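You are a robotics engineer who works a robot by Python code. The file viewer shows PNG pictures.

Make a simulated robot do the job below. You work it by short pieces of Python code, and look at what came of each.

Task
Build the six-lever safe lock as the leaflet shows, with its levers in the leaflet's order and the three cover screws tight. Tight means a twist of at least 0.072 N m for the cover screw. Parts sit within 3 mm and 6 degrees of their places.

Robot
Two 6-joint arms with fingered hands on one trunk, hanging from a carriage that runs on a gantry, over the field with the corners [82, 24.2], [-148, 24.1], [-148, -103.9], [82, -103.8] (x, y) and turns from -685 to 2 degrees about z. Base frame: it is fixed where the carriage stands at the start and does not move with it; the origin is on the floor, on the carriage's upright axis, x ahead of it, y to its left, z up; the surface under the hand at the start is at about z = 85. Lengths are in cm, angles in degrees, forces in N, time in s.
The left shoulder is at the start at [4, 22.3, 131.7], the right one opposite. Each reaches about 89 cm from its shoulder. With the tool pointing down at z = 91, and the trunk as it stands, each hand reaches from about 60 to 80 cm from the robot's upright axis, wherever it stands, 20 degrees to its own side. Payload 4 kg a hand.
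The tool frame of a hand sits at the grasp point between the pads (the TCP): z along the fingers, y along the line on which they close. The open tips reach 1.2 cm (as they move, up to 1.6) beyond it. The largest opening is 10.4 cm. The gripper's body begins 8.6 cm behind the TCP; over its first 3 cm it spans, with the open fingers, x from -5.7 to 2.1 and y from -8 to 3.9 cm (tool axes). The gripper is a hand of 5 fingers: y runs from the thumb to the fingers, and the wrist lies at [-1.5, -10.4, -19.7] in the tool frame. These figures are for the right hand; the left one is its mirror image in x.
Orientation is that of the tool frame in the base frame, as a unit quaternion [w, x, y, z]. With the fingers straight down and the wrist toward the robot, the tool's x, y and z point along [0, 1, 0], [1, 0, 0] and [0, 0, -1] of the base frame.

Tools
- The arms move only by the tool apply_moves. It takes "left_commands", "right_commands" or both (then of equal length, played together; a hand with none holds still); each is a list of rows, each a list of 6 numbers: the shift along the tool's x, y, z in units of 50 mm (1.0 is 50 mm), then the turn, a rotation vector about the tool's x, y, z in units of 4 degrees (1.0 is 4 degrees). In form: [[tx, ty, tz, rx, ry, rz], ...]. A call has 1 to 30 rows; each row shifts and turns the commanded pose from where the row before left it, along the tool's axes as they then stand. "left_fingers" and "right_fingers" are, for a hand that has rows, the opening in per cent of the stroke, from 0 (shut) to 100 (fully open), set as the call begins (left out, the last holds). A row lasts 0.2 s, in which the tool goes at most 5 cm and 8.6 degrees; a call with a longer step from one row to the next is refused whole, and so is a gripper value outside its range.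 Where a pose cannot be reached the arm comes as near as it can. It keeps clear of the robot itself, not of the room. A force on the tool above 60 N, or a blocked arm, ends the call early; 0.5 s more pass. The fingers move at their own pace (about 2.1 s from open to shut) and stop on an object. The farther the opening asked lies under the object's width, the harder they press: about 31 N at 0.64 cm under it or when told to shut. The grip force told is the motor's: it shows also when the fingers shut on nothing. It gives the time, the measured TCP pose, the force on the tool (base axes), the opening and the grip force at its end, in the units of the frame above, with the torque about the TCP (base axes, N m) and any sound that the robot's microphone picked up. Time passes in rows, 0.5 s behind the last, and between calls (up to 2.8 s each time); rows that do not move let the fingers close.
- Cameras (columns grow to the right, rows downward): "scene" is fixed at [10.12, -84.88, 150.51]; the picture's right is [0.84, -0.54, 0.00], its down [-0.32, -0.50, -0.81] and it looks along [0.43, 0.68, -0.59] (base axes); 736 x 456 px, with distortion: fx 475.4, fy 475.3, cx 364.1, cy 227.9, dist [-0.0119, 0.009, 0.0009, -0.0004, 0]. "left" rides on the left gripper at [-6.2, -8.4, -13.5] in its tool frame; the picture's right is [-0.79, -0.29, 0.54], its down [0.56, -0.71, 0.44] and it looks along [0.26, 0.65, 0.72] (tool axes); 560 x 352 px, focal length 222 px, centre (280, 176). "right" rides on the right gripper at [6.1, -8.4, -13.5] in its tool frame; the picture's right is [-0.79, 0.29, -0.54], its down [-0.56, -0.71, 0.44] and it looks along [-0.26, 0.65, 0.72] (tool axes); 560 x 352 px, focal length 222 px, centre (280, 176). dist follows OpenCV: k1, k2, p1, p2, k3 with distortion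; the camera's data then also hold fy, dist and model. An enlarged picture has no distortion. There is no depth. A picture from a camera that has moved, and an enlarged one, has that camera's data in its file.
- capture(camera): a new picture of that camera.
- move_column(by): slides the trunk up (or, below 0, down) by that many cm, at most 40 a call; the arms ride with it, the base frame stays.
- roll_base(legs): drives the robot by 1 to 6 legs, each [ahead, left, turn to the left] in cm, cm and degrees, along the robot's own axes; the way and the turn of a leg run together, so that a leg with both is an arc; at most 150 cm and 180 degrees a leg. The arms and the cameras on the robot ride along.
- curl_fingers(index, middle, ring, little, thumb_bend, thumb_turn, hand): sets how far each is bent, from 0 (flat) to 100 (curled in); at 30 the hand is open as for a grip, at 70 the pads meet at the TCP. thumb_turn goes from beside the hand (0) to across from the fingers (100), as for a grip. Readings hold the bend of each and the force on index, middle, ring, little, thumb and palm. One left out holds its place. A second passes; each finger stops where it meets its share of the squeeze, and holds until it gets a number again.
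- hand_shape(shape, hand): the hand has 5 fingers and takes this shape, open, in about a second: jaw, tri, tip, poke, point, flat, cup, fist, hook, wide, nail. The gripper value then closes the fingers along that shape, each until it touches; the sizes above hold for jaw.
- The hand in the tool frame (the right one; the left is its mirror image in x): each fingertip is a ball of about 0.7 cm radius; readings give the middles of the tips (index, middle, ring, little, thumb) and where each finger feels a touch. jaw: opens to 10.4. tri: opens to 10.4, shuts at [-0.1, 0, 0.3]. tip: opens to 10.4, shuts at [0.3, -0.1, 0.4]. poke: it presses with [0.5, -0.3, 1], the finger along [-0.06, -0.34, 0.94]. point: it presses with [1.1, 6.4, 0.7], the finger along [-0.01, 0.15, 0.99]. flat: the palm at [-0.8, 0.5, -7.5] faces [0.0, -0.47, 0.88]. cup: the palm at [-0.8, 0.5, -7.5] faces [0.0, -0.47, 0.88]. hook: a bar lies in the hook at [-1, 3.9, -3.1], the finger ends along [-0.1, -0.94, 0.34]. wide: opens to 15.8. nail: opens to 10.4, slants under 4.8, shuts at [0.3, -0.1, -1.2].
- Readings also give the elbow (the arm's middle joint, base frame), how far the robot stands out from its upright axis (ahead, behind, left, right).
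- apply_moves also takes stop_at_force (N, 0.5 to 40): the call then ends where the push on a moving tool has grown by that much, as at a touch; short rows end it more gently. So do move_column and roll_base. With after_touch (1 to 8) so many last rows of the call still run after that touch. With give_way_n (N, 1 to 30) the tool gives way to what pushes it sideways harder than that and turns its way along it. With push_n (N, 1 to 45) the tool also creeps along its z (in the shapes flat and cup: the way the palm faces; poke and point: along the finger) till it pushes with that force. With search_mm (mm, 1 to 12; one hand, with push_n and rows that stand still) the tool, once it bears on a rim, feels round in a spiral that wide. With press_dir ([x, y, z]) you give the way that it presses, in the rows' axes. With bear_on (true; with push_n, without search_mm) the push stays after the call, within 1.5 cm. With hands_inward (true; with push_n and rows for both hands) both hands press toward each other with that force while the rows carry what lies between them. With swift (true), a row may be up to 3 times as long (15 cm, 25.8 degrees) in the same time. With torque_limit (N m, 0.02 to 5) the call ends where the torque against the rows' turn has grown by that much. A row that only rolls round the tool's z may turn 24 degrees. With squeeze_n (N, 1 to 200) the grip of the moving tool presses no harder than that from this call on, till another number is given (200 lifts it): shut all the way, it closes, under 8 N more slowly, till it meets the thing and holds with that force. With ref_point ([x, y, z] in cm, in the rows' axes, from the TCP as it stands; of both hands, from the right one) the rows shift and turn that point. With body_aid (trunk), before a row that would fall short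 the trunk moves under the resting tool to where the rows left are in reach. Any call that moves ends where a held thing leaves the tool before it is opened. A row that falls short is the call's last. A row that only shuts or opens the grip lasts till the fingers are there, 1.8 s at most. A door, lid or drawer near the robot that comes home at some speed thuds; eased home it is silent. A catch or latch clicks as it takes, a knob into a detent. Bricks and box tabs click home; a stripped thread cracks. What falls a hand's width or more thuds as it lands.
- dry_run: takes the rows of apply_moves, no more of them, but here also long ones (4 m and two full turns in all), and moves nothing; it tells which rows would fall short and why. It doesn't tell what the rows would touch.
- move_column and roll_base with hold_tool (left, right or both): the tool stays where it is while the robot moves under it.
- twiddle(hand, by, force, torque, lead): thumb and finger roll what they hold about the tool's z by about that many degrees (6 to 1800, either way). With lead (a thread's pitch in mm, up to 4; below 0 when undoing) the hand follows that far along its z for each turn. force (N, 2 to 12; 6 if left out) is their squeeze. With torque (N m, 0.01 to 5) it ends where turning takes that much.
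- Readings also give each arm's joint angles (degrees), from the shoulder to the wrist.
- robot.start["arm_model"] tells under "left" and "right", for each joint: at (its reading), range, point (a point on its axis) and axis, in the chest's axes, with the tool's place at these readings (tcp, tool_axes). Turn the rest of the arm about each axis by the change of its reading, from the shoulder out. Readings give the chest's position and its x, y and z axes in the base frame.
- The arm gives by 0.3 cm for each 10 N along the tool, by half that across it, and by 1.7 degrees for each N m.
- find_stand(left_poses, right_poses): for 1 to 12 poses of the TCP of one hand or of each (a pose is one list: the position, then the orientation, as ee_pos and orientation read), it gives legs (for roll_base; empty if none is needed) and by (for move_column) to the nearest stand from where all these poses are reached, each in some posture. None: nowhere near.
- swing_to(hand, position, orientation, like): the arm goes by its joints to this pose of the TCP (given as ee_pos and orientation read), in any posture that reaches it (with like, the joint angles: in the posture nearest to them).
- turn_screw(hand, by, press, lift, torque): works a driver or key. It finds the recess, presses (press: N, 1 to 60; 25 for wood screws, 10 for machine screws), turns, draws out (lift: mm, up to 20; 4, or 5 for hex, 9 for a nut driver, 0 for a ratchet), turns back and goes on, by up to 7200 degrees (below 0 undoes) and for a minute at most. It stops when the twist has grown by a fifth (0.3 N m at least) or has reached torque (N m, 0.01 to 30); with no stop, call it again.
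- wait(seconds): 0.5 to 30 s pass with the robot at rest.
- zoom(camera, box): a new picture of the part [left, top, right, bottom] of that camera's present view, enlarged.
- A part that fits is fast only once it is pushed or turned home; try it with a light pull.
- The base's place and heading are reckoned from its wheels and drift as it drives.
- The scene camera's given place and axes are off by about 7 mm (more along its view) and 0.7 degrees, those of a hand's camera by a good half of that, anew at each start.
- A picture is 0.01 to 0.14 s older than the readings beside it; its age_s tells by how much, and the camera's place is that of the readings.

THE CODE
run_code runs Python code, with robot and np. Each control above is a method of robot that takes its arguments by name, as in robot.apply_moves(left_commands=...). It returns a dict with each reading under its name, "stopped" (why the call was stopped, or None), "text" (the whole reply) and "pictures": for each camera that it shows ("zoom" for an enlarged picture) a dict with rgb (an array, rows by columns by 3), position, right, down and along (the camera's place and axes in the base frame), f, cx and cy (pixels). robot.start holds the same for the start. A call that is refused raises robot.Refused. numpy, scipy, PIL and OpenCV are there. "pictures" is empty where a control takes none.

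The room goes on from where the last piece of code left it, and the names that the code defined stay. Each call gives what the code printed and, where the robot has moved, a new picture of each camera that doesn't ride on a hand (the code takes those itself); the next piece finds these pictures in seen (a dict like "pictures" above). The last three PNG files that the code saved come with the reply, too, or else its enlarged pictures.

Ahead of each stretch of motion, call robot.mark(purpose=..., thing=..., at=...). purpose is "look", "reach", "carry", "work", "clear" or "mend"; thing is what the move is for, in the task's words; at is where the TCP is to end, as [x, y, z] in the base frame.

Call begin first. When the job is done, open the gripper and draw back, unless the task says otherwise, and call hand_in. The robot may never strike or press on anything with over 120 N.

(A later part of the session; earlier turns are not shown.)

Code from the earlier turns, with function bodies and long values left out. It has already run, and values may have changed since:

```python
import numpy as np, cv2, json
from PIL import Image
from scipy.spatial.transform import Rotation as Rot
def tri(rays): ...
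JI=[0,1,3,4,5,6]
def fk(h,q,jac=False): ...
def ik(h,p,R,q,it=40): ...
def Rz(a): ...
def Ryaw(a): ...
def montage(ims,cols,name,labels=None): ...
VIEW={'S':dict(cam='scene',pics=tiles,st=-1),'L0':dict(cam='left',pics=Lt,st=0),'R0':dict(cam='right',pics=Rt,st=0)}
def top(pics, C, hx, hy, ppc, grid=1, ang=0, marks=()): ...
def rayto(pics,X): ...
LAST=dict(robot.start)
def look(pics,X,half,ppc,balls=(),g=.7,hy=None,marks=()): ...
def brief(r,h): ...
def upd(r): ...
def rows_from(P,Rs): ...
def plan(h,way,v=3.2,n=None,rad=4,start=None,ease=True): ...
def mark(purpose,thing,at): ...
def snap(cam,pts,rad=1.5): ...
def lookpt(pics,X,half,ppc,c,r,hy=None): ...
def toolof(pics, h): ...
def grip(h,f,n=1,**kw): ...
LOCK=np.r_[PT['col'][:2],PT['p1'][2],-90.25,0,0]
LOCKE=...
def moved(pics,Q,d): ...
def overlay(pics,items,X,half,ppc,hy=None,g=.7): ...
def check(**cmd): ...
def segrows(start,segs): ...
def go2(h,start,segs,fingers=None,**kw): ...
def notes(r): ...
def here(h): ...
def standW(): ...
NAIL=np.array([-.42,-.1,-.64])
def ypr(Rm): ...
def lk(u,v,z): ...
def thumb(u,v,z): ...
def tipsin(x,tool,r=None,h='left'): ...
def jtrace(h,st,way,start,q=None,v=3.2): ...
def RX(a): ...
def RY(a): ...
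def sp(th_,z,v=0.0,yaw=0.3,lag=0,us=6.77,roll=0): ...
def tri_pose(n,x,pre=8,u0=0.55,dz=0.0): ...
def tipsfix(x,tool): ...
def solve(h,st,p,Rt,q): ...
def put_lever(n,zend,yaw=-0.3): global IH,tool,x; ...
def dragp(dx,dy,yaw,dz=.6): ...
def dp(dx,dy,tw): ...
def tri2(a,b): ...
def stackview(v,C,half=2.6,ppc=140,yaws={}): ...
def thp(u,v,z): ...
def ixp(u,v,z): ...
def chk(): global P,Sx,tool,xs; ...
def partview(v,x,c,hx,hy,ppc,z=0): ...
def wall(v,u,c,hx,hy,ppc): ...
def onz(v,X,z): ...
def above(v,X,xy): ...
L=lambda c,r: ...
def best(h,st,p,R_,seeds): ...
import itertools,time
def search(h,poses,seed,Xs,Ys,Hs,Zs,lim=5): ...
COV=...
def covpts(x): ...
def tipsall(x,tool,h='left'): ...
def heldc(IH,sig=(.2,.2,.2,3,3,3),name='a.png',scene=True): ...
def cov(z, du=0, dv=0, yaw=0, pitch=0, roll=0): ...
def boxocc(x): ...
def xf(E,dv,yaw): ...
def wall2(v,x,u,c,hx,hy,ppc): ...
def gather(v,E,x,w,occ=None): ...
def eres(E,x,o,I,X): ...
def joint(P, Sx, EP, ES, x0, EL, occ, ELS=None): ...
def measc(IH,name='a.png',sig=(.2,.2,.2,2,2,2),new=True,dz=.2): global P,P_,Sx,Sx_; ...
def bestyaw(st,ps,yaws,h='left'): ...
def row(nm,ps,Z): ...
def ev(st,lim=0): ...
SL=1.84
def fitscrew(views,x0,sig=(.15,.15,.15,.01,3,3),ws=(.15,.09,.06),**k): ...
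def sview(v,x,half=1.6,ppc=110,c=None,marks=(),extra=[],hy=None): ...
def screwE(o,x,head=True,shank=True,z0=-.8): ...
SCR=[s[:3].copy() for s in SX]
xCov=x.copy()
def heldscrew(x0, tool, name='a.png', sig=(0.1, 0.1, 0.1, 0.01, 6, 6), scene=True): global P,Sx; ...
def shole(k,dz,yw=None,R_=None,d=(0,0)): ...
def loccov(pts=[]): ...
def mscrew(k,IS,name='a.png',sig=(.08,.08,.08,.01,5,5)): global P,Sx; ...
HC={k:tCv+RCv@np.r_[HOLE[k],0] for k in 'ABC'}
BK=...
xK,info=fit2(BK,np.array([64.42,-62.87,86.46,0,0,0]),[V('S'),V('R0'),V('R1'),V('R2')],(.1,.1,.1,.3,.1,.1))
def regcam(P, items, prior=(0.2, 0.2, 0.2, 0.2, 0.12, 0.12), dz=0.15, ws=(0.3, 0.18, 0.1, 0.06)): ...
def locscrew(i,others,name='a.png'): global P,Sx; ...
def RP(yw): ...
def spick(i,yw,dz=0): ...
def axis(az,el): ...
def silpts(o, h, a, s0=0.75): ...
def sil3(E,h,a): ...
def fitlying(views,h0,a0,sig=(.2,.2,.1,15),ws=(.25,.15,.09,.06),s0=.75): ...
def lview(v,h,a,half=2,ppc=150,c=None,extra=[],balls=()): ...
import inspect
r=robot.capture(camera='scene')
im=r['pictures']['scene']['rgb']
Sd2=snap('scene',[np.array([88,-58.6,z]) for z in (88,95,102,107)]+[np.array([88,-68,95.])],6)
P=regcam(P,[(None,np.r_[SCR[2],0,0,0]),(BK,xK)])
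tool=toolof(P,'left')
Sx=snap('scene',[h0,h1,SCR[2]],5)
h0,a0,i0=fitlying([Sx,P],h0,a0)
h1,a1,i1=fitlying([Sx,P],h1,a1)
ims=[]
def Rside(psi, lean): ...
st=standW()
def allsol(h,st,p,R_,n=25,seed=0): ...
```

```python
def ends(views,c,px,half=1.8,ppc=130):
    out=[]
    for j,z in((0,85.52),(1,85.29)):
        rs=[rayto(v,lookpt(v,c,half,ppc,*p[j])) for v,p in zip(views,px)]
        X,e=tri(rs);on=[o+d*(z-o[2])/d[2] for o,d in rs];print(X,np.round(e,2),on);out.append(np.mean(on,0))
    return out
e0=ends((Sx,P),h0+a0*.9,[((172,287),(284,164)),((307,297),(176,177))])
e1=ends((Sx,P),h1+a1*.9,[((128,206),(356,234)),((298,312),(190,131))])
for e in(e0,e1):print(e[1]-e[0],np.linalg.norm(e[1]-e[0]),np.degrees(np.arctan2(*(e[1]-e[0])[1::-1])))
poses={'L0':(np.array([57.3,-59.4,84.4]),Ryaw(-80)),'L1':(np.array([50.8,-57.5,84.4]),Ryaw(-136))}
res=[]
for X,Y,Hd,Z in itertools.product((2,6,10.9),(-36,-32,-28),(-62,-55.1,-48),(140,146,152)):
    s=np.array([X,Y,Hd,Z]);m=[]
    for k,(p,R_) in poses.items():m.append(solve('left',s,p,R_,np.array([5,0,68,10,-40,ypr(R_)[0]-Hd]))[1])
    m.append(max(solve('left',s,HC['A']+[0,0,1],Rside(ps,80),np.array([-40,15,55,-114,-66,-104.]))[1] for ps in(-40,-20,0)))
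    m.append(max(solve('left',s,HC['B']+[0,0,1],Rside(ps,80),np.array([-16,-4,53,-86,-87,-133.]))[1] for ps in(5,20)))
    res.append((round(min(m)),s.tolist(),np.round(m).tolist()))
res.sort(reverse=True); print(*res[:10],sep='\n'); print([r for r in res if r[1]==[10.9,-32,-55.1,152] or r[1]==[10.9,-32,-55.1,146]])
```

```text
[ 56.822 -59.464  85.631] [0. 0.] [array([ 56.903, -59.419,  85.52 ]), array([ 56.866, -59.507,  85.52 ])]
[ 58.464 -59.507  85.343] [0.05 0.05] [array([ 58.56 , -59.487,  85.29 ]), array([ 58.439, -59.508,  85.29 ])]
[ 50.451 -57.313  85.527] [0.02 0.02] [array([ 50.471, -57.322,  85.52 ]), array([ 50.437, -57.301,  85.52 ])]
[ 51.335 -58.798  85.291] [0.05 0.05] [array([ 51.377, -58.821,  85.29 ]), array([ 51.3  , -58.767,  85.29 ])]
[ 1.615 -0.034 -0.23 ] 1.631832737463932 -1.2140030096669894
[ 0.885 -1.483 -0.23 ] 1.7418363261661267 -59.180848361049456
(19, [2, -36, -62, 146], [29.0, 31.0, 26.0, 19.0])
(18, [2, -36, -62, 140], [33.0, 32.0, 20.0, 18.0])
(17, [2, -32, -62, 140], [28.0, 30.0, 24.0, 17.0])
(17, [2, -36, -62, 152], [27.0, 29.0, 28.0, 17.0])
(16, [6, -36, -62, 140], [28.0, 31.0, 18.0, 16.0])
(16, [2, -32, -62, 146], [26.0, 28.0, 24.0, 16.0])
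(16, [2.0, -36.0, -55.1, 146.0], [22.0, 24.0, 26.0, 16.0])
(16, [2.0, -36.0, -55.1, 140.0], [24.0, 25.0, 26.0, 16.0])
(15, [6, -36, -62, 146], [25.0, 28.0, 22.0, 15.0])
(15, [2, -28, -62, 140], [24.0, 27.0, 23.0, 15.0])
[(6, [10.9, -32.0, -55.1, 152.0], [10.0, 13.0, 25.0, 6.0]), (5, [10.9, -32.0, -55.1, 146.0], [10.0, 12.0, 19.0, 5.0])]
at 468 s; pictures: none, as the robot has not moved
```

```python
h0=np.array([56.88,-59.46,85.52]);a0=axis(-1,-8);h1=np.array([50.45,-57.31,85.52]);a1=axis(-59,-8);print(a0,a1)
TZ=85.05
def npick(h,a,yw,dz,xh=-.38):
    R_=Ryaw(yw);c=h+a*.27;return np.r_[c[:2],TZ+dz]-R_@np.array([xh,NAIL[1],NAIL[2]]),R_
p,R_=npick(h0,a0,-81,1.5);print(p,solve('left',standW(),p-[0,0,1.5],R_,np.array([5,0,68,10,-40,-25.])))
mark('mend','cover screw',p-[0,0,1.5])
s=here('left')
go2('left',s,[(s[0]+[-.6,0,1.2],Ryaw(-68),2),(np.r_[p[:2],88.3],R_,4)])
r=upd(robot.hand_shape(shape='nail',hand='left'));brief(r,'left');print(r['left_fingertips'])
```

```text
[ 0.99  -0.017 -0.139] [ 0.51  -0.849 -0.139]
[ 57.538 -59.504  85.91 ] (array([  9.449,   0.443,  63.336,  24.153, -41.174, -39.629]), np.float64(10.442730183724143))
t=469.0 left p=[ 60.56 -59.21  86.87] ypr=[-63.6  -3.3  -0.2] F=[0.4, -0.7, -0.3] T=[0.0, -0.03, 0.02] open=0.02 grip=4.0 ff=[0.1, 0.0, 0.0, 0.0, 0.0, 0.1] stop=stopped in row 1 (left hand): the held thing left the tool; the commanded pose is now the measured one
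stopped in row 1 (left hand): the held thing left the tool; the commanded pose is now the measured one
t=469.9 left p=[ 60.55 -59.22  86.87] ypr=[-63.7  -3.3  -0.2] F=[-0.9, 0.8, -1.0] T=[-0.01, -0.01, 0.0] open=9.79 grip=0.1 ff=[0.0, 0.1, 0.1, 0.1, 0.0, 0.0] stop=None
[[-0.97, 5.31, 0.48], [1.01, -0.39, -4.72], [2.62, -0.68, -5.59], [4.22, -0.94, -6.18], [0.04, -5.57, 0.33]]
at 470 s; pictures: scene
```

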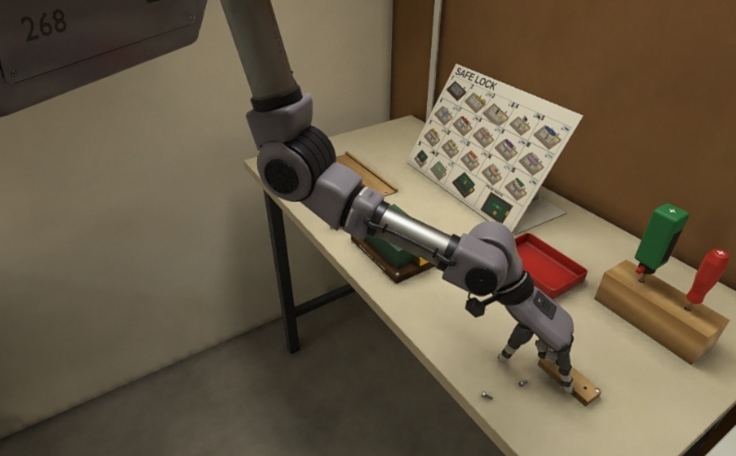

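```python
Sx2=snap('scene',[np.array([64,-62,86.]),SCR[2],h0],6)
C=np.array([63.5,-61,86.])
tool=here('left');W=[tool[0]+tool[1]@np.array(a) for a in LAST['left_fingertips']];print(np.round(W,2))
im=overlay(Sx2,[(BK,xK),(screwE(Sx2[0]['position'],np.r_[SCR[2],0,0,0]),np.r_[SCR[2],0,0,0])],C,8,70,hy=6)
Image.fromarray(im).save('a.png');print(r['text'][:1500])
```

```text
[[ 62.05 -64.53  86.69]
 [ 61.17 -58.26  91.53]
 [ 62.47 -57.24  92.37]
 [ 63.77 -56.26  92.94]
 [ 58.11 -54.35  86.18]]
clock: 469.9
left_ee_pos: [60.55, -59.22, 86.87]
left_orientation: [0.028, 0.973, 0.227, 0.005]
left_ft_force: [-0.9, 0.8, -1.0]
left_wrist_torque: [-0.01, -0.01, 0.0]
left_opening: 9.79
left_grip_force: 0.1
left_shape: nail
left_bend: [33.0, 93.0, 95.0, 97.0, 32.0, 98.0]
left_finger forces: [0.0, 0.1, 0.1, 0.1, 0.0, 0.0]
left_fingertips: [[-0.97, 5.31, 0.48], [1.01, -0.39, -4.72], [2.62, -0.68, -5.59], [4.22, -0.94, -6.18], [0.04, -5.57, 0.33]]
left_joint angles: [6.6, -0.3, 0.0, 67.8, 9.5, -34.8, -14.4]
left_elbow: [35.52, -28.19, 117.97]
right_ee_pos: [10.32, -88.5, 99.81]
right_orientation: [-0.003, 0.954, 0.298, 0.002]
right_ft_force: [-0.3, -0.9, -0.4]
right_wrist_torque: [0.0, 0.03, -0.02]
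right_opening: 2.29
right_grip_force: 0.1
right_shape: tip
right_bend: [61.0, 93.0, 95.0, 96.0, 61.0, 100.0]
right_finger forces: [0.0, 0.0, 0.0, 0.0, 0.1, 0.1]
right_fingertips: [[0.63, 1.78, 0.37], [-1.04, -0.36, -4.82], [-2.6, -0.74, -5.48], [-4.26, -1.04, -6.16], [0.03, -1.96, 0.34]]
right_joint angles: [-4.5, 11.4, 0.0, 102.7, 9.9, -61.2, 3.1]
right_elbow: [-9.97, -52.01, 118.14]
trunk travel left (down, up): [-69.3, 10.7]
robot x, y, heading: [10.85, -32.08, -55.2]
stands out: [57.0, 9.4, 32.4, 39.3]
chest position: [10.95, -31.89, 152.02]
chest axes: [[0.5714, -0.8207, 0.0], [0.8207, 0.5714, 0.0], [0.0, 0.0, 1.0]]
at 470 s; pictures: a.png
```

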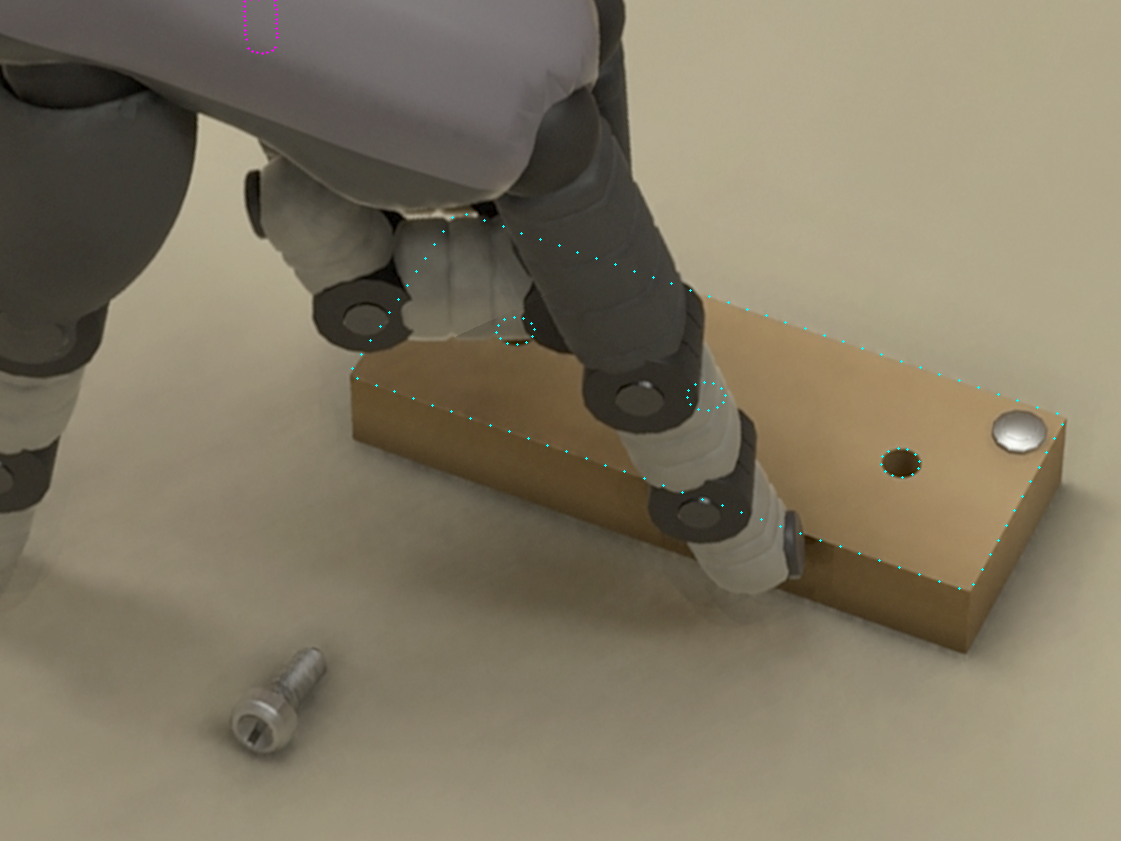

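```python
p,R_=npick(h0,a0,-81,1.3)
mark('reach','cover screw',p-[0,0,1.3])
s=here('left')
r=go2('left',s,[(s[0]+[-.9,0,.7],Ryaw(-67),2),(np.r_[p[:2],87.5],R_,4),(np.r_[p[:2],87.0],R_,3),(p,R_,3)],fingers=19,squeeze_n=5)
print(r['left_fingertips'],r['left_bend'])
def nview(h,a,name='a.png',half=2.6,ppc=130,reg=True):
    global P,Sx
    P=snap('left',[h+a*.9,SCR[2]]+[xK[:3]+[0,y,0] for y in(-3.5,0,3.5)],2.5)
    if reg:P=regcam(P,[(None,np.r_[SCR[2],0,0,0]),(BK,xK)])
    tool=toolof(P,'left');Sx=snap('scene',[h+[0,0,1]],5)
    W=[tool[0]+tool[1]@np.array(b) for b in np.array(LAST['left_fingertips'])[[0,4]]]
    print('tool',tool[0],ypr(tool[1]),'head centre in tool',(h+a*.27-tool[0])@tool[1],'axis',a@tool[1])
    montage([lview(v,h,a,half,ppc,c=h+a*.4+[0,0,.6],balls=[(w,.7) for w in W]) for v in(Sx,P)],2,name);return tool
tool=nview(h0,a0)
```

```text
t=472.8 left p=[ 57.48 -59.51  85.6 ] ypr=[-81.3   0.1   0.5] F=[-0.1, 0.5, -0.7] T=[-0.03, 0.02, 0.02] open=2.02 grip=0.1 ff=[0.0, 0.1, 0.1, 0.1, 0.0, 0.0] stop=None
[[-0.73, 1.58, -1.15], [1.01, -0.39, -4.72], [2.62, -0.68, -5.59], [4.22, -0.94, -6.18], [-0.18, -1.78, -1.33]] [72.0, 93.0, 95.0, 96.0, 50.0, 100.0]
cam [ 0.05 -0.02  0.05 -0.    0.    0.02] sd [0.06 0.06 0.05 0.14 0.11 0.09] [(18, 15), (11, 10)]
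tool [ 57.674 -59.498  85.706] [-81.287   0.032   0.397] head centre in tool [-0.517 -0.113  0.22 ] axis [0.975 0.167 0.146]
at 473 s; pictures: scene, a.png
```

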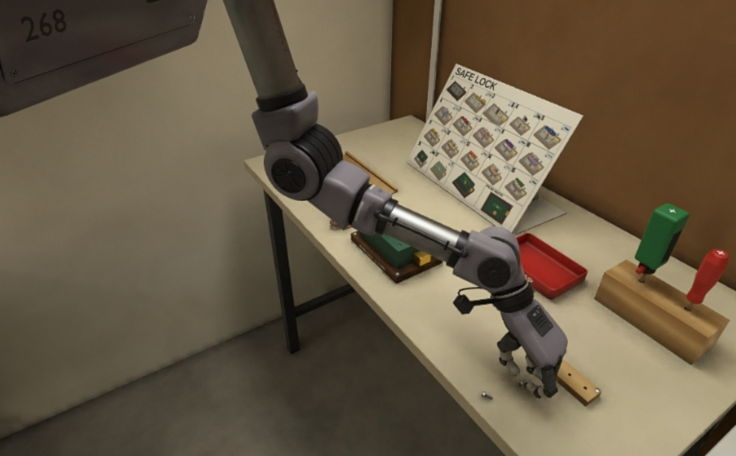

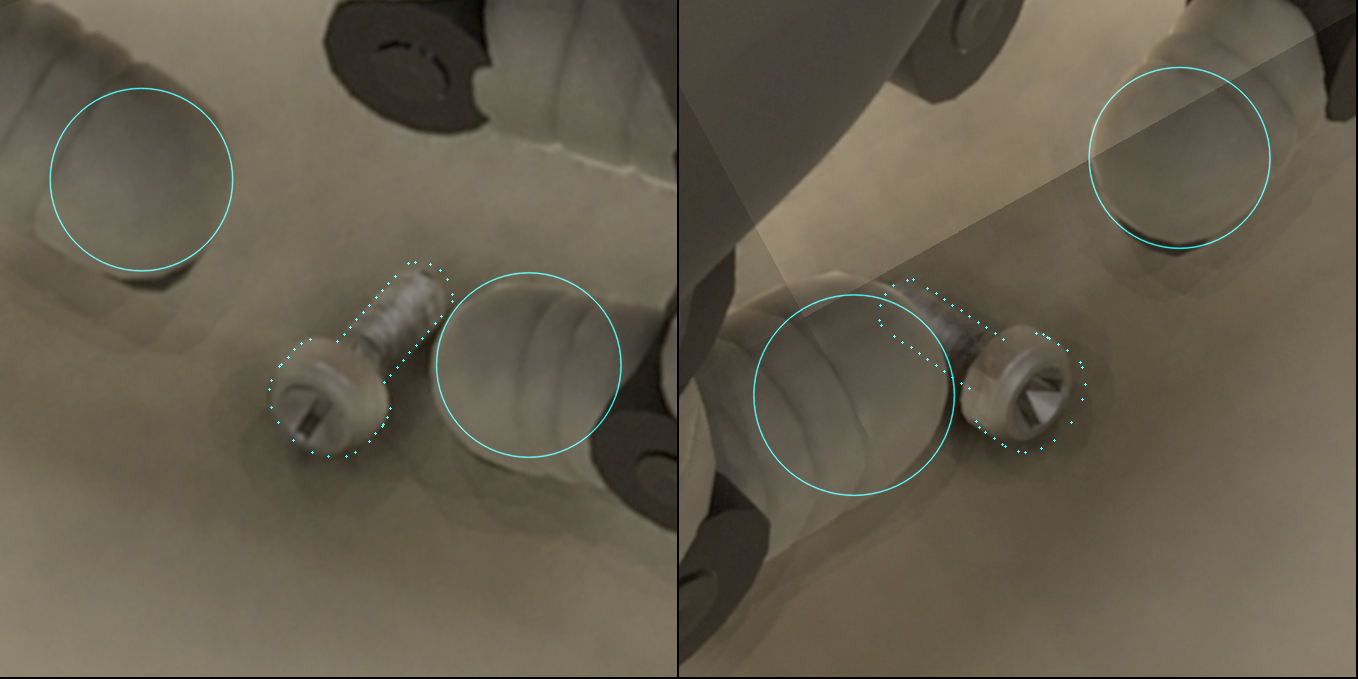

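```python
s=(np.array([57.61,-59.54,85.62]),tool[1])
R_=Ryaw(-78)@RX(-2);MID=np.array([-.43,-.1,-.52])
c=h0+a0*.33;p=np.r_[c[:2],TZ+.3]-R_@MID;print(p-s[0])
mark('reach','cover screw',p-[0,0,.3])
r=go2('left',s,[(p,R_,3)])
if not r['stopped']:
    r=grip('left',19,5,push_n=3,squeeze_n=5)
    print(notes(r),r.get('left_touch'))
tool=nview(h0,a0)
```

```text
[ 0.042  0.048 -0.786]
t=473.8 left p=[ 57.66 -59.46  85.02] ypr=[-78.2  -1.8  -0.2] F=[-0.3, 0.0, -0.4] T=[0.0, 0.05, 0.01] open=2.02 grip=0.0 ff=[0.0, 0.0, 0.1, 0.0, 0.0, 0.1] stop=None
t=475.0 left p=[ 57.7  -59.57  84.45] ypr=[-78.2  -1.9  -0.1] F=[0.0, 0.7, 2.4] T=[0.05, 0.02, -0.01] open=2.05 grip=0.0 ff=[0.2, 0.1, 0.0, 0.0, 2.1, 0.0] stop=None
tips [[-0.73, 1.58, -1.15], [1.01, -0.39, -4.72], [2.62, -0.68, -5.59], [4.22, -0.94, -6.18], [-0.12, -1.81, -1.42]]
[] [None, None, None, None, [-0.35, -1.71, -0.59]]
cam [ 0.22  0.    0.11  0.02 -0.03  0.03] sd [0.06 0.06 0.05 0.14 0.11 0.09] [(41, 35), (17, 13)]
tool [ 57.833 -59.506  84.433] [-78.115  -1.887  -0.164] head centre in tool [-0.665 -0.147 -1.053] axis [0.966 0.216 0.144]
at 475 s; pictures: scene, a.png
```

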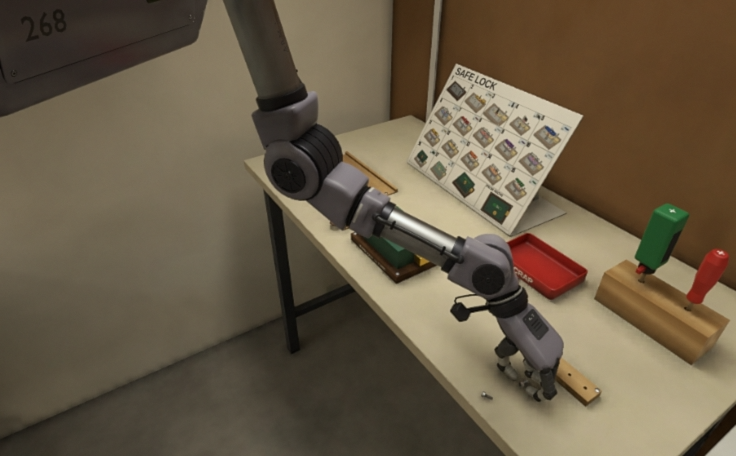

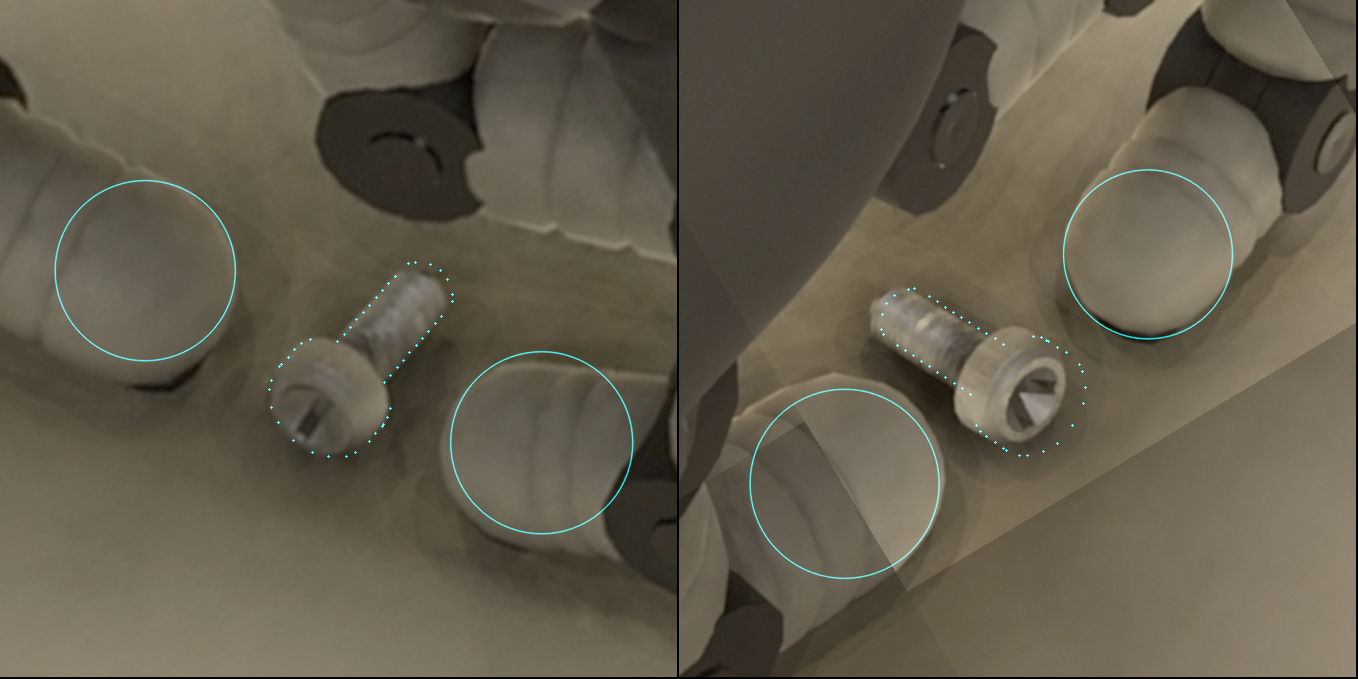

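```python
mark('work','cover screw',[57.7,-59.52,84.43])
r=grip('left',0,6,push_n=3,squeeze_n=5);print(notes(r),r.get('left_touch'))
tool=nview(h0,a0)
```

```text
t=476.7 left p=[ 57.65 -59.36  84.47] ypr=[-78.2  -1.8  -0.2] F=[0.4, 0.2, 2.3] T=[0.01, 0.01, -0.01] open=0.44 grip=4.7 ff=[3.7, 0.1, 0.0, 0.0, 4.1, 0.0] stop=None
tips [[-0.69, 0.58, -1.22], [1.02, -0.46, -5.3], [2.52, -0.62, -6.18], [4.23, -0.97, -6.75], [-0.11, -1.25, -1.46]]
[] [[-0.47, 0.09, -1.11], None, None, None, [-0.31, -0.71, -1.17]]
cam [ 0.05  0.03  0.19  0.07 -0.02 -0.  ] sd [0.06 0.06 0.05 0.13 0.11 0.09] [(42, 37), (18, 16)]
tool [ 57.699 -59.446  84.481] [-78.108  -1.899  -0.201] head centre in tool [-0.547 -0.062 -1.002] axis [0.966 0.216 0.143]
at 477 s; pictures: scene, a.png
```

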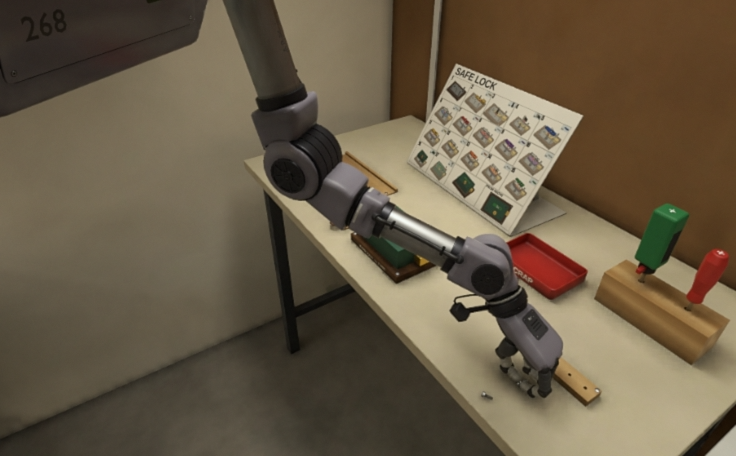

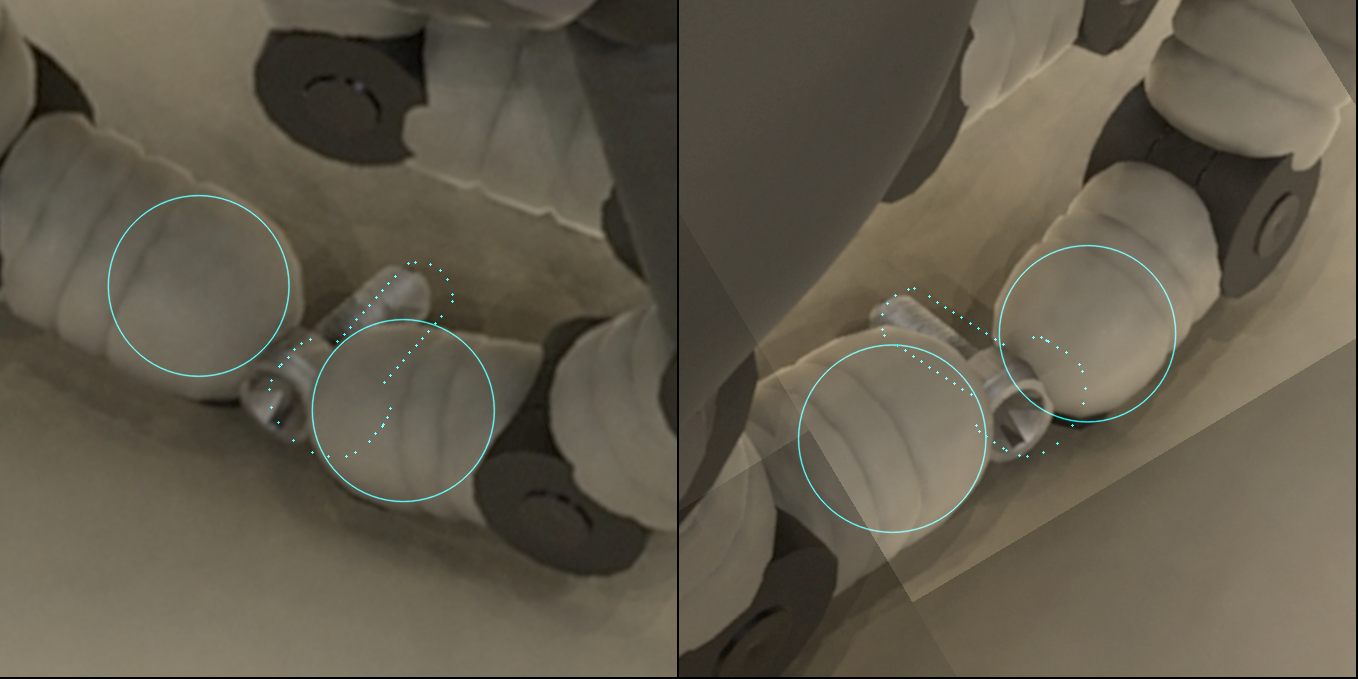

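```python
mark('carry','cover screw',[57.7,-59.45,87.5])
s=tool
r=go2('left',s,[(s[0]+[0,0,.4],s[1],1),(s[0]+[0,0,2.8],s[1],3)]);print(r['left_fingertips'],r.get('left_touch'))
ih=((h0+[0,.2,0]-s[0])@s[1],a0@s[1])
def held(ih,name='a.png',half=2.2,ppc=150,tool=None):
    global P,Sx
    t=here('left');P=snap('left',[t[0]+t[1]@ih[0]],2.5);t0=toolof(P,'left')
    if tool is None:tool=t0
    else:Q=tool[1]@t0[1].T;P=moved(P,Q,tool[0]-Q@t0[0])
    h=tool[0]+tool[1]@ih[0];a=tool[1]@ih[1];Sx=snap('scene',[h],5)
    W=[tool[0]+tool[1]@np.array(b) for b in np.array(LAST['left_fingertips'])[[0,4]]]
    montage([lview(v,h,a,half,ppc,c=h+a*.7,balls=[(W[0],.7),(W[1],.78)]) for v in(Sx,P)],2,name);return tool,h,a
tool,h,a=held(ih)
```

```text
t=477.9 left p=[ 57.6  -59.38  87.12] ypr=[-78.2  -1.8  -0.2] F=[-0.2, -0.1, 0.3] T=[0.0, 0.01, 0.0] open=0.37 grip=5.6 ff=[3.1, 0.0, 0.0, 0.0, 3.0, 0.0] stop=None
[[-0.69, 0.58, -1.22], [1.0, -0.25, -5.69], [2.64, -0.52, -6.37], [4.25, -0.79, -6.9], [-0.11, -1.25, -1.46]] [[-0.5, 0.13, -0.88], None, None, None, [-0.3, -0.64, -0.85]]
at 478 s; pictures: scene, a.png
```

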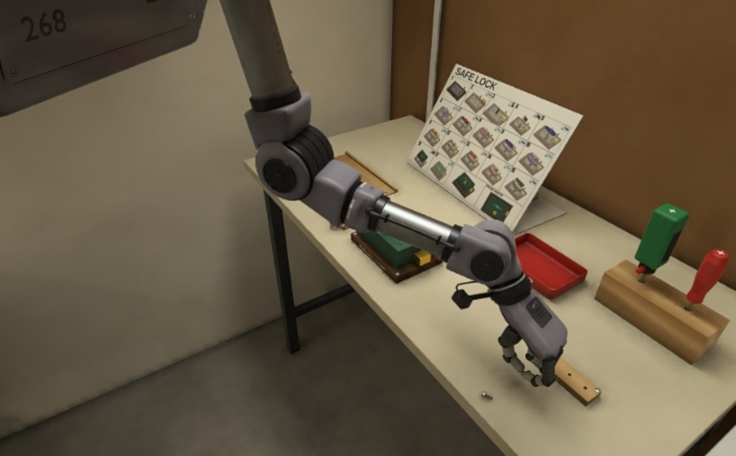

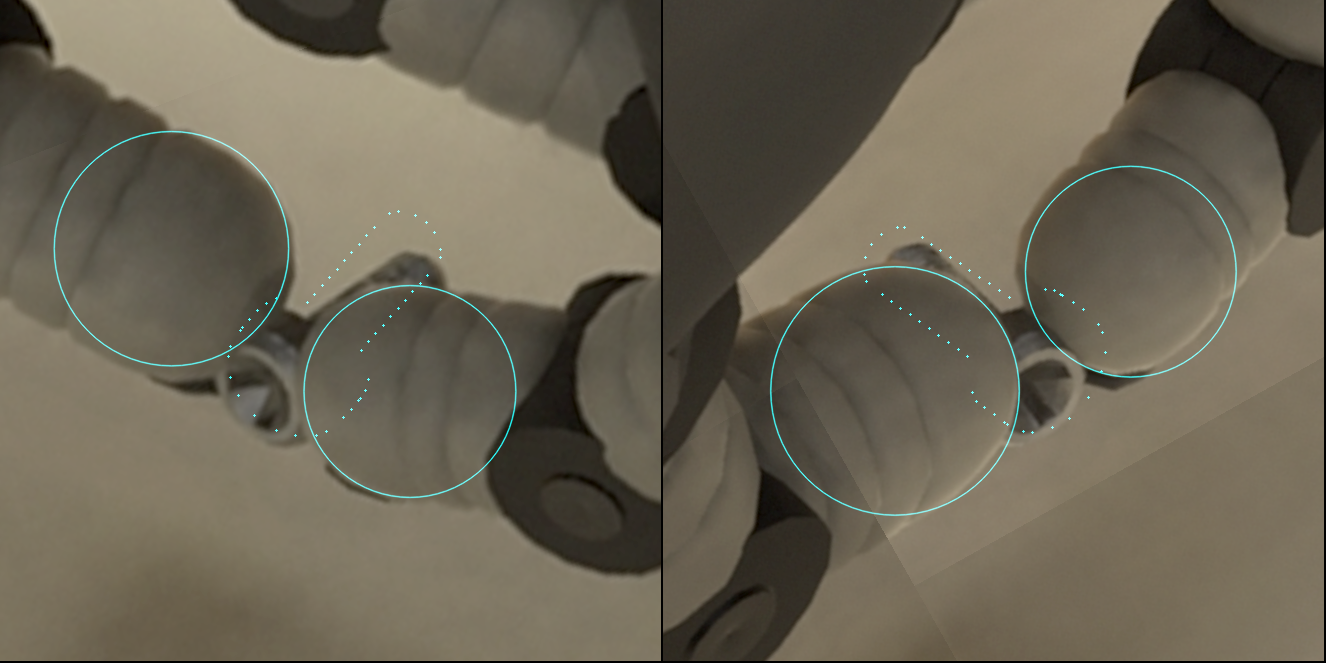

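```python
def ends2(views,c,px,half,ppc,tool):
    out=[]
    for j in(0,1):
        X,e=tri([rayto(v,lookpt(v,c,half,ppc,*p[j])) for v,p in zip(views,px)]);out.append((X-tool[0])@tool[1]);print(out[-1],np.round(e,2))
    d=out[1]-out[0];print(np.linalg.norm(d),d/np.linalg.norm(d));return out[0],d/np.linalg.norm(d)
ih=ends2((Sx,P),h+a*.7,[((256,393),(408,286)),((383,395),(250,281))],2.2,150,tool)
tool,h,a=held(ih,half=1.6,ppc=210)
Image.fromarray(look(Sx,tool[0]+[0,0,3],6,70)).save('b.png')
```

```text
[-0.738 -0.46  -0.975] [0.03 0.03]
[ 0.781  0.117 -0.569] [0.03 0.03]
1.6738389109065148 [0.907 0.344 0.242]
at 478 s; pictures: a.png, b.png
```

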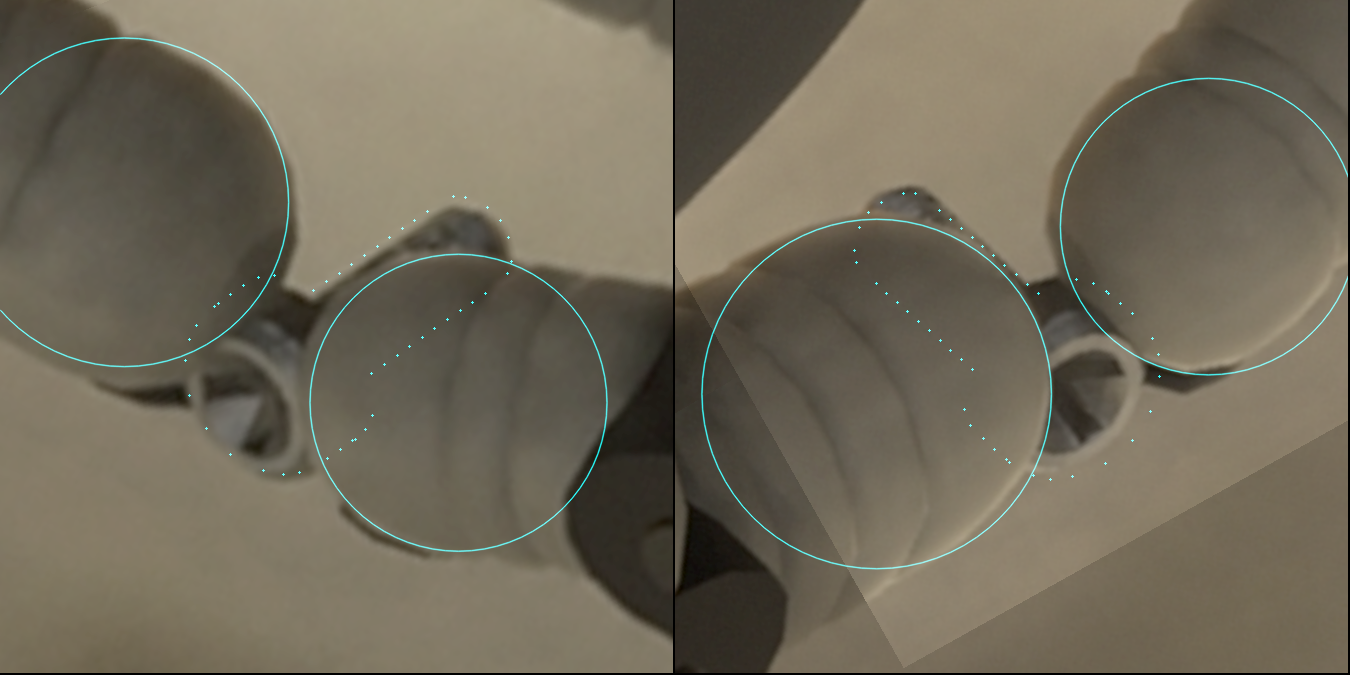

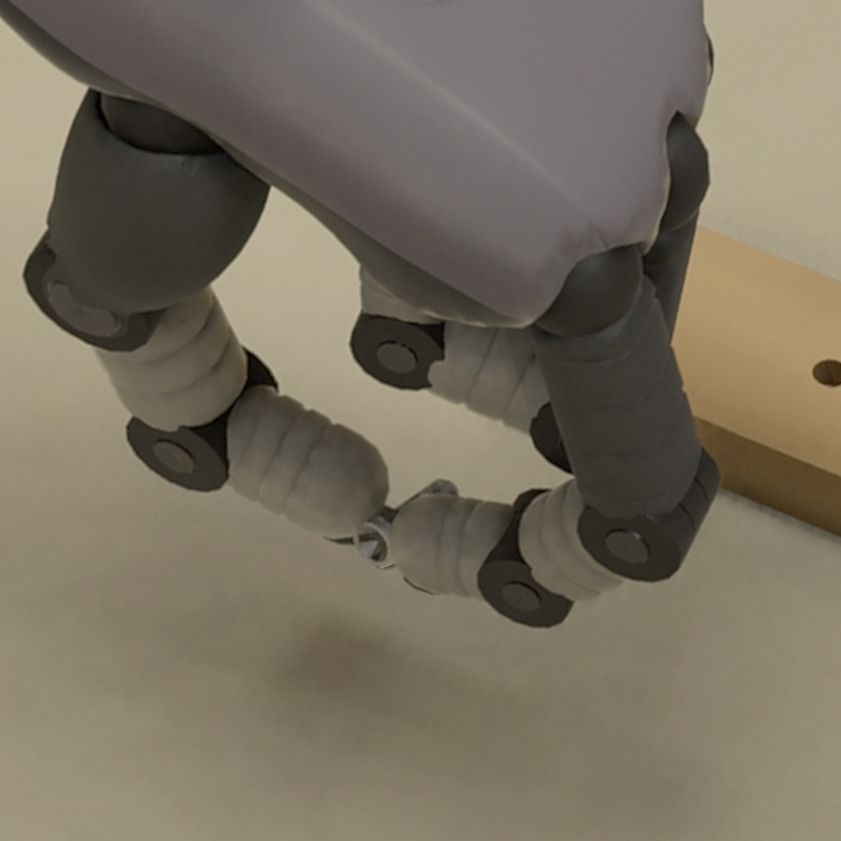

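```python
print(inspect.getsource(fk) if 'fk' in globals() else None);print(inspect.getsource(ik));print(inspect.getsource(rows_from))
ih=(np.array([-.71,-.47,-.97]),np.array([.907,.34,.245])/np.linalg.norm([.907,.34,.245]))
def Rup(at,psi,frac=1.):
    # orientation with the held axis `at` straight down and the fingers heading psi
    at=np.array(at,float);at[1]*=frac;at/=np.linalg.norm(at)
    f=np.array([0,0,1.])-at*at[2];f/=np.linalg.norm(f);F=np.array([np.cos(np.radians(psi)),np.sin(np.radians(psi)),0]);D=np.array([0,0,-1.])
    return np.c_[D,F,np.cross(D,F)]@np.c_[at,f,np.cross(at,f)].T
st=standW()
for psi in(-50,-40,-30,-20):
    R_=Rup(ih[1],psi,.85);p=HC['A']+[0,0,1]-R_@(ih[0]+SL*ih[1]);print(psi,p,allsol('left',st,p,R_,14)[:3])
print(np.array(LAST['left_joint angles'])[JI])
V=VIEW['open'] if isinstance(VIEW['open'],list) else VIEW['open'][0]
Sx2=snap('scene',[np.array([55,-12,87.]),np.array([55,-26,87.])],8)
montage([top(VIEW['S'],np.array([58,-17,86.9]),15,12,36,grid=2),top(Sx2,np.array([58,-17,86.9]),15,12,36,grid=2)],1,'a.png')
```

```text
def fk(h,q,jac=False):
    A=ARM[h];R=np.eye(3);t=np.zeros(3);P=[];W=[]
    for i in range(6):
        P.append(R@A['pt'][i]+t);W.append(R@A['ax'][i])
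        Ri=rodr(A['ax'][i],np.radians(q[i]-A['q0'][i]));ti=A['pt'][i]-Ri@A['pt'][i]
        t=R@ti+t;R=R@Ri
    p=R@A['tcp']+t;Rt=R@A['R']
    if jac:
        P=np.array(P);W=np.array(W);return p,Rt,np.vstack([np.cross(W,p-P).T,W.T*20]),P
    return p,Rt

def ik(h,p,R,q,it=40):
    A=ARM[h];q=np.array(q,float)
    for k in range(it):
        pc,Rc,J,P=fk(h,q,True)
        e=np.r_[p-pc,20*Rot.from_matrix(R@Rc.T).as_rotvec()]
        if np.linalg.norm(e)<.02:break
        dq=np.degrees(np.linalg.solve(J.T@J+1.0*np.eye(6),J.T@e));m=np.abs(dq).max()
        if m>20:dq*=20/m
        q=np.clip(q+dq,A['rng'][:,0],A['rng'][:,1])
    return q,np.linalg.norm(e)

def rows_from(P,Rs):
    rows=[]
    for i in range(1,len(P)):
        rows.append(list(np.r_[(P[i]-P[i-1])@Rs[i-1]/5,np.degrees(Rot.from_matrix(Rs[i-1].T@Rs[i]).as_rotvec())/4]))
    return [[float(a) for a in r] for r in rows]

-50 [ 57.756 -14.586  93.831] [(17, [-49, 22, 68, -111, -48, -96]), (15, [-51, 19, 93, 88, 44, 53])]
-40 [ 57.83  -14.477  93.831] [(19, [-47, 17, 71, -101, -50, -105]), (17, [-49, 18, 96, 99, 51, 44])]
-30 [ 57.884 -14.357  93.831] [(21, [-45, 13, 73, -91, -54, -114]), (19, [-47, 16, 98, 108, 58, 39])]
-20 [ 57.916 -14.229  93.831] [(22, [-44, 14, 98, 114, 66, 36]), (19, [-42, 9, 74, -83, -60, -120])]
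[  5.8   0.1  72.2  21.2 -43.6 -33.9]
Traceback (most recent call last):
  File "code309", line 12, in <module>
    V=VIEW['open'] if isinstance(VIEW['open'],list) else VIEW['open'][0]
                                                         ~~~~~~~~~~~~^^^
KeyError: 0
at 478 s; pictures: none, as the robot has not moved
```

```python
Sx2=snap('scene',[np.array([55,-12,87.]),np.array([55,-26,87.])],8)
montage([top(VIEW['S'],np.array([58,-17,86.9]),17,10,34,grid=2),top(Sx2,np.array([58,-17,86.9]),17,10,34,grid=2)],1,'a.png')
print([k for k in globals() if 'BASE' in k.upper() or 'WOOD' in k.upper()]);print(COV[:,:3].min(0),COV[:,:3].max(0),LOCKE[:,:3].min(0),LOCKE[:,:3].max(0))
```

```text
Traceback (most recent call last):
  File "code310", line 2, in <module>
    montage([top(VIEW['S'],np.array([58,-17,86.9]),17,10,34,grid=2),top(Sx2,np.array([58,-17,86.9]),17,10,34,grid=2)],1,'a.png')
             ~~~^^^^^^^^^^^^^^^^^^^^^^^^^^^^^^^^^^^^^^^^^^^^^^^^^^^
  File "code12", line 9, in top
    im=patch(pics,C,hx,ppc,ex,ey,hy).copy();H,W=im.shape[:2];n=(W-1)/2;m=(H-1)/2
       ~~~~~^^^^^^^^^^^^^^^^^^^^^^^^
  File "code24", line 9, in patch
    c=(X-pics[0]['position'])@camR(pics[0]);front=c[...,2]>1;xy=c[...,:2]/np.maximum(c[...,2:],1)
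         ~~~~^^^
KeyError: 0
at 478 s; pictures: 5868_zoom.png, 5869_zoom.png, 5870_zoom.png
```

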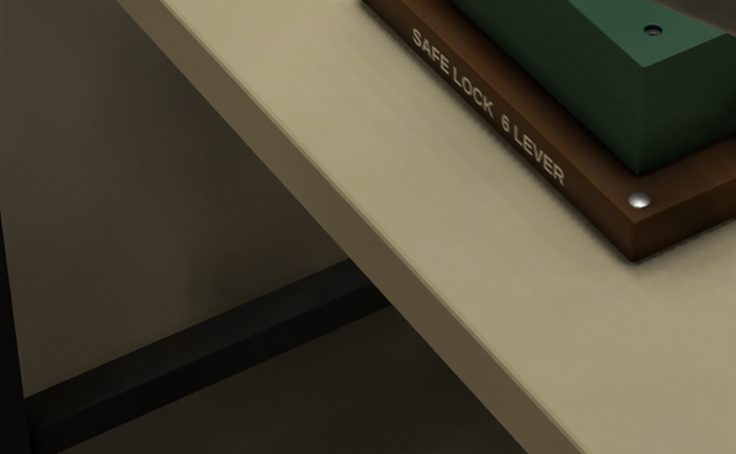

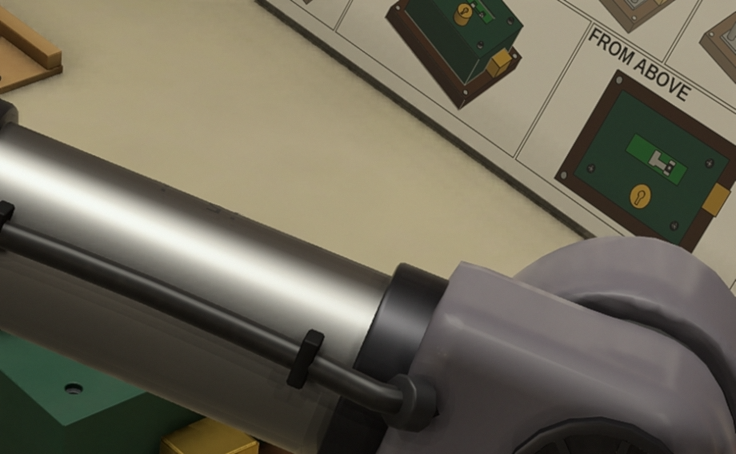

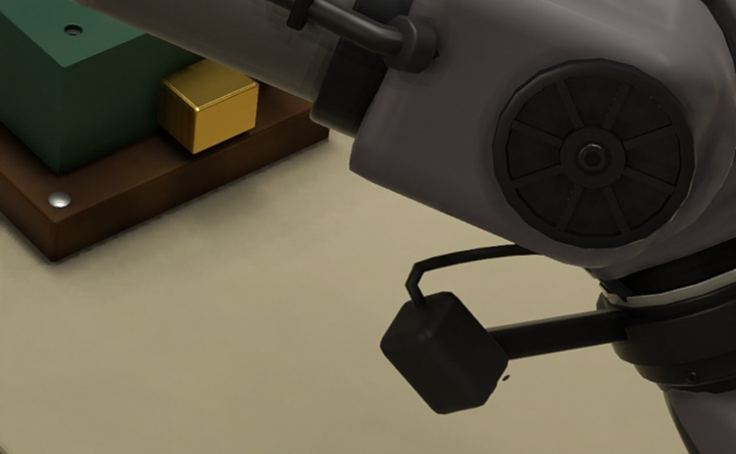

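```python
Image.fromarray(top(Sx2,np.array([58,-17,87.0]),17,10,34,grid=2)).save('a.png')
print(COV[:,:3].min(0),COV[:,:3].max(0))
def tofk(st,p,R_):
    Q=Rz(st[2]);return Q@p+np.r_[st[0],st[1],st[3]],Q@R_
def jpath(start,q1,pts,N,tgtR,st,ease=True,q0=None):
    # orientation follows a straight line in joint space, the TCP a smooth curve through pts
    q0=np.array(LAST['left_joint angles'])[JI] if q0 is None else q0
    k=np.arange(N);w=np.minimum(1,np.minimum((k+1)/2.5,(N-k)/3.));u=np.r_[0,np.cumsum(w)]/w.sum()
    from scipy.interpolate import PchipInterpolator
    us=[0]+[a for a,_ in pts];Pp=PchipInterpolator(us,np.array([start[0]]+[b for _,b in pts]))(u)
    Rs=[tofk(st,*fk('left',q0+(q1-q0)*t))[1] for t in u]
    e0=Rot.from_matrix(start[1]@Rs[0].T).as_rotvec();e1=Rot.from_matrix(tgtR@Rs[-1].T).as_rotvec()
    Rs=[Rot.from_rotvec(e0*(1-t)+e1*t).as_matrix()@R_ for t,R_ in zip(u,Rs)];return Pp,Rs
HULL=np.array([[x,y,z] for x in(-2.4,5.8) for y in(-6.8,4.5) for z in(-3,-12.9)]+[[-6.2,-8.4,-13.5],[1.5,-10.4,-19.7]])
def showpath(Pp,Rs,st,q=None,step=3):
    q=np.array(LAST['left_joint angles'])[JI] if q is None else q
    rows=np.array(rows_from(Pp,Rs));print('max step',np.linalg.norm(rows[:,:3],axis=1).max()*5,np.linalg.norm(rows[:,3:],axis=1).max()*4)
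    for i,(p,R_) in enumerate(zip(Pp,Rs)):
        q,m=solve('left',st,p,R_,q);W=p+HULL@R_.T
        if i%step==0 or i==len(Pp)-1:print(i,p.round(1),q.round(),round(m),'low',W[W[:,2].argmin()].round(1),'wrist',W[-1].round(),'cam',W[-2].round())
    return q
R_=Rup(ih[1],-35,.85);pT=HC['A']+[-.3,.1,1.6]-R_@(ih[0]+SL*ih[1])
qT,m=solve('left',st,pT,R_,np.array([-46,15,72,-96,-52,-110.]));print(qT,m)
s=here('left')
Pp,Rs=jpath(s,qT,[(.3,np.array([56,-51,98.])),(.65,np.array([54.5,-28,101.])),(.88,np.array([55.8,-16,98.])),(1,pT)],30,R_,st);showpath(Pp,Rs,st)
print(robot.dry_run(left_commands=rows_from(Pp,Rs))['text'][:400])
```

```text
[-2.53 -5.8   0.  ] [12.05  3.75  1.4 ]
[ -47.31    15.042   73.621  -95.028  -52.313 -110.594] 18.690295081213
max step 2.6759995860129 7.577932652707915
0 [ 57.6 -59.5  87.1] [  6.   0.  72.  21. -43. -34.] 10 low [ 61.9 -51.5  89.9] wrist [ 57. -48. 106.] cam [ 50. -52. 100.]
3 [ 57.2 -58.2  90.8] [  4.  -4.  81.   4. -55. -36.] 6 low [ 54.7 -63.2  92.8] wrist [ 55. -50. 112.] cam [ 48. -52. 104.]
6 [ 56.6 -55.2  95.1] [  3. -11.  89. -14. -68. -48.] -1 low [ 53.  -59.9  95.3] wrist [ 51. -52. 117.] cam [ 46. -51. 108.]
9 [ 56.  -51.4  97.9] [ -0. -16.  92. -29. -74. -64.] -6 low [ 51.6 -55.   96.3] wrist [ 48. -53. 119.] cam [ 45. -48. 110.]
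12 [ 55.5 -45.8  99.3] [ -7. -19.  95. -43. -75. -80.] -9 low [ 50.7 -47.7  96.4] wrist [ 44. -50. 118.] cam [ 44. -43. 111.]
15 [ 54.9 -38.2 100.4] [-18. -19. 101. -53. -71. -95.] -9 low [ 50.2 -37.9  96.8] wrist [ 41. -44. 116.] cam [ 43. -36. 112.]
18 [ 54.5 -30.5 100.9] [ -30.  -15.  103.  -60.  -65. -105.] -5 low [ 51.6 -36.   96.1] wrist [ 38. -37. 114.] cam [ 42. -28. 112.]
21 [ 54.6 -23.9 100.7] [ -41.   -7.  101.  -67.  -59. -109.] 3 low [ 50.9 -26.9  94.3] wrist [ 36. -29. 111.] cam [ 42. -22. 112.]
24 [ 55.3 -17.9  99.1] [ -48.    4.   93.  -76.  -56. -108.] 14 low [ 51.5 -17.9  92.1] wrist [ 35. -21. 107.] cam [ 43. -16. 111.]
27 [ 56.4 -15.   96.8] [ -49.   11.   83.  -87.  -54. -109.] 17 low [ 53.2 -12.   90.2] wrist [ 35. -15. 104.] cam [ 44. -14. 108.]
30 [ 57.6 -14.3  94.4] [ -47.   15.   74.  -95.  -52. -111.] 19 low [55.2 -9.6 88.5] wrist [ 36. -12. 101.] cam [ 45. -13. 106.]
left hand would fall short: row 7, 8, 9, 10, 11, 12, 13, 14, 15, 16, 17, 18, 19, 20, 21, 22, 23, 24, 25, 26, 27, 28, 29, 30 (row 7: the arm would meet the robot's body; short by 1.0 cm and 5.0 degrees; another posture of the arm reaches the last pose; with body_aid the robot looks for a place from which the rows are in reach)
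left fingertips at the last pose, as now bent (base frame): [[57.2, -13.
at 478 s; pictures: scene, a.png
```

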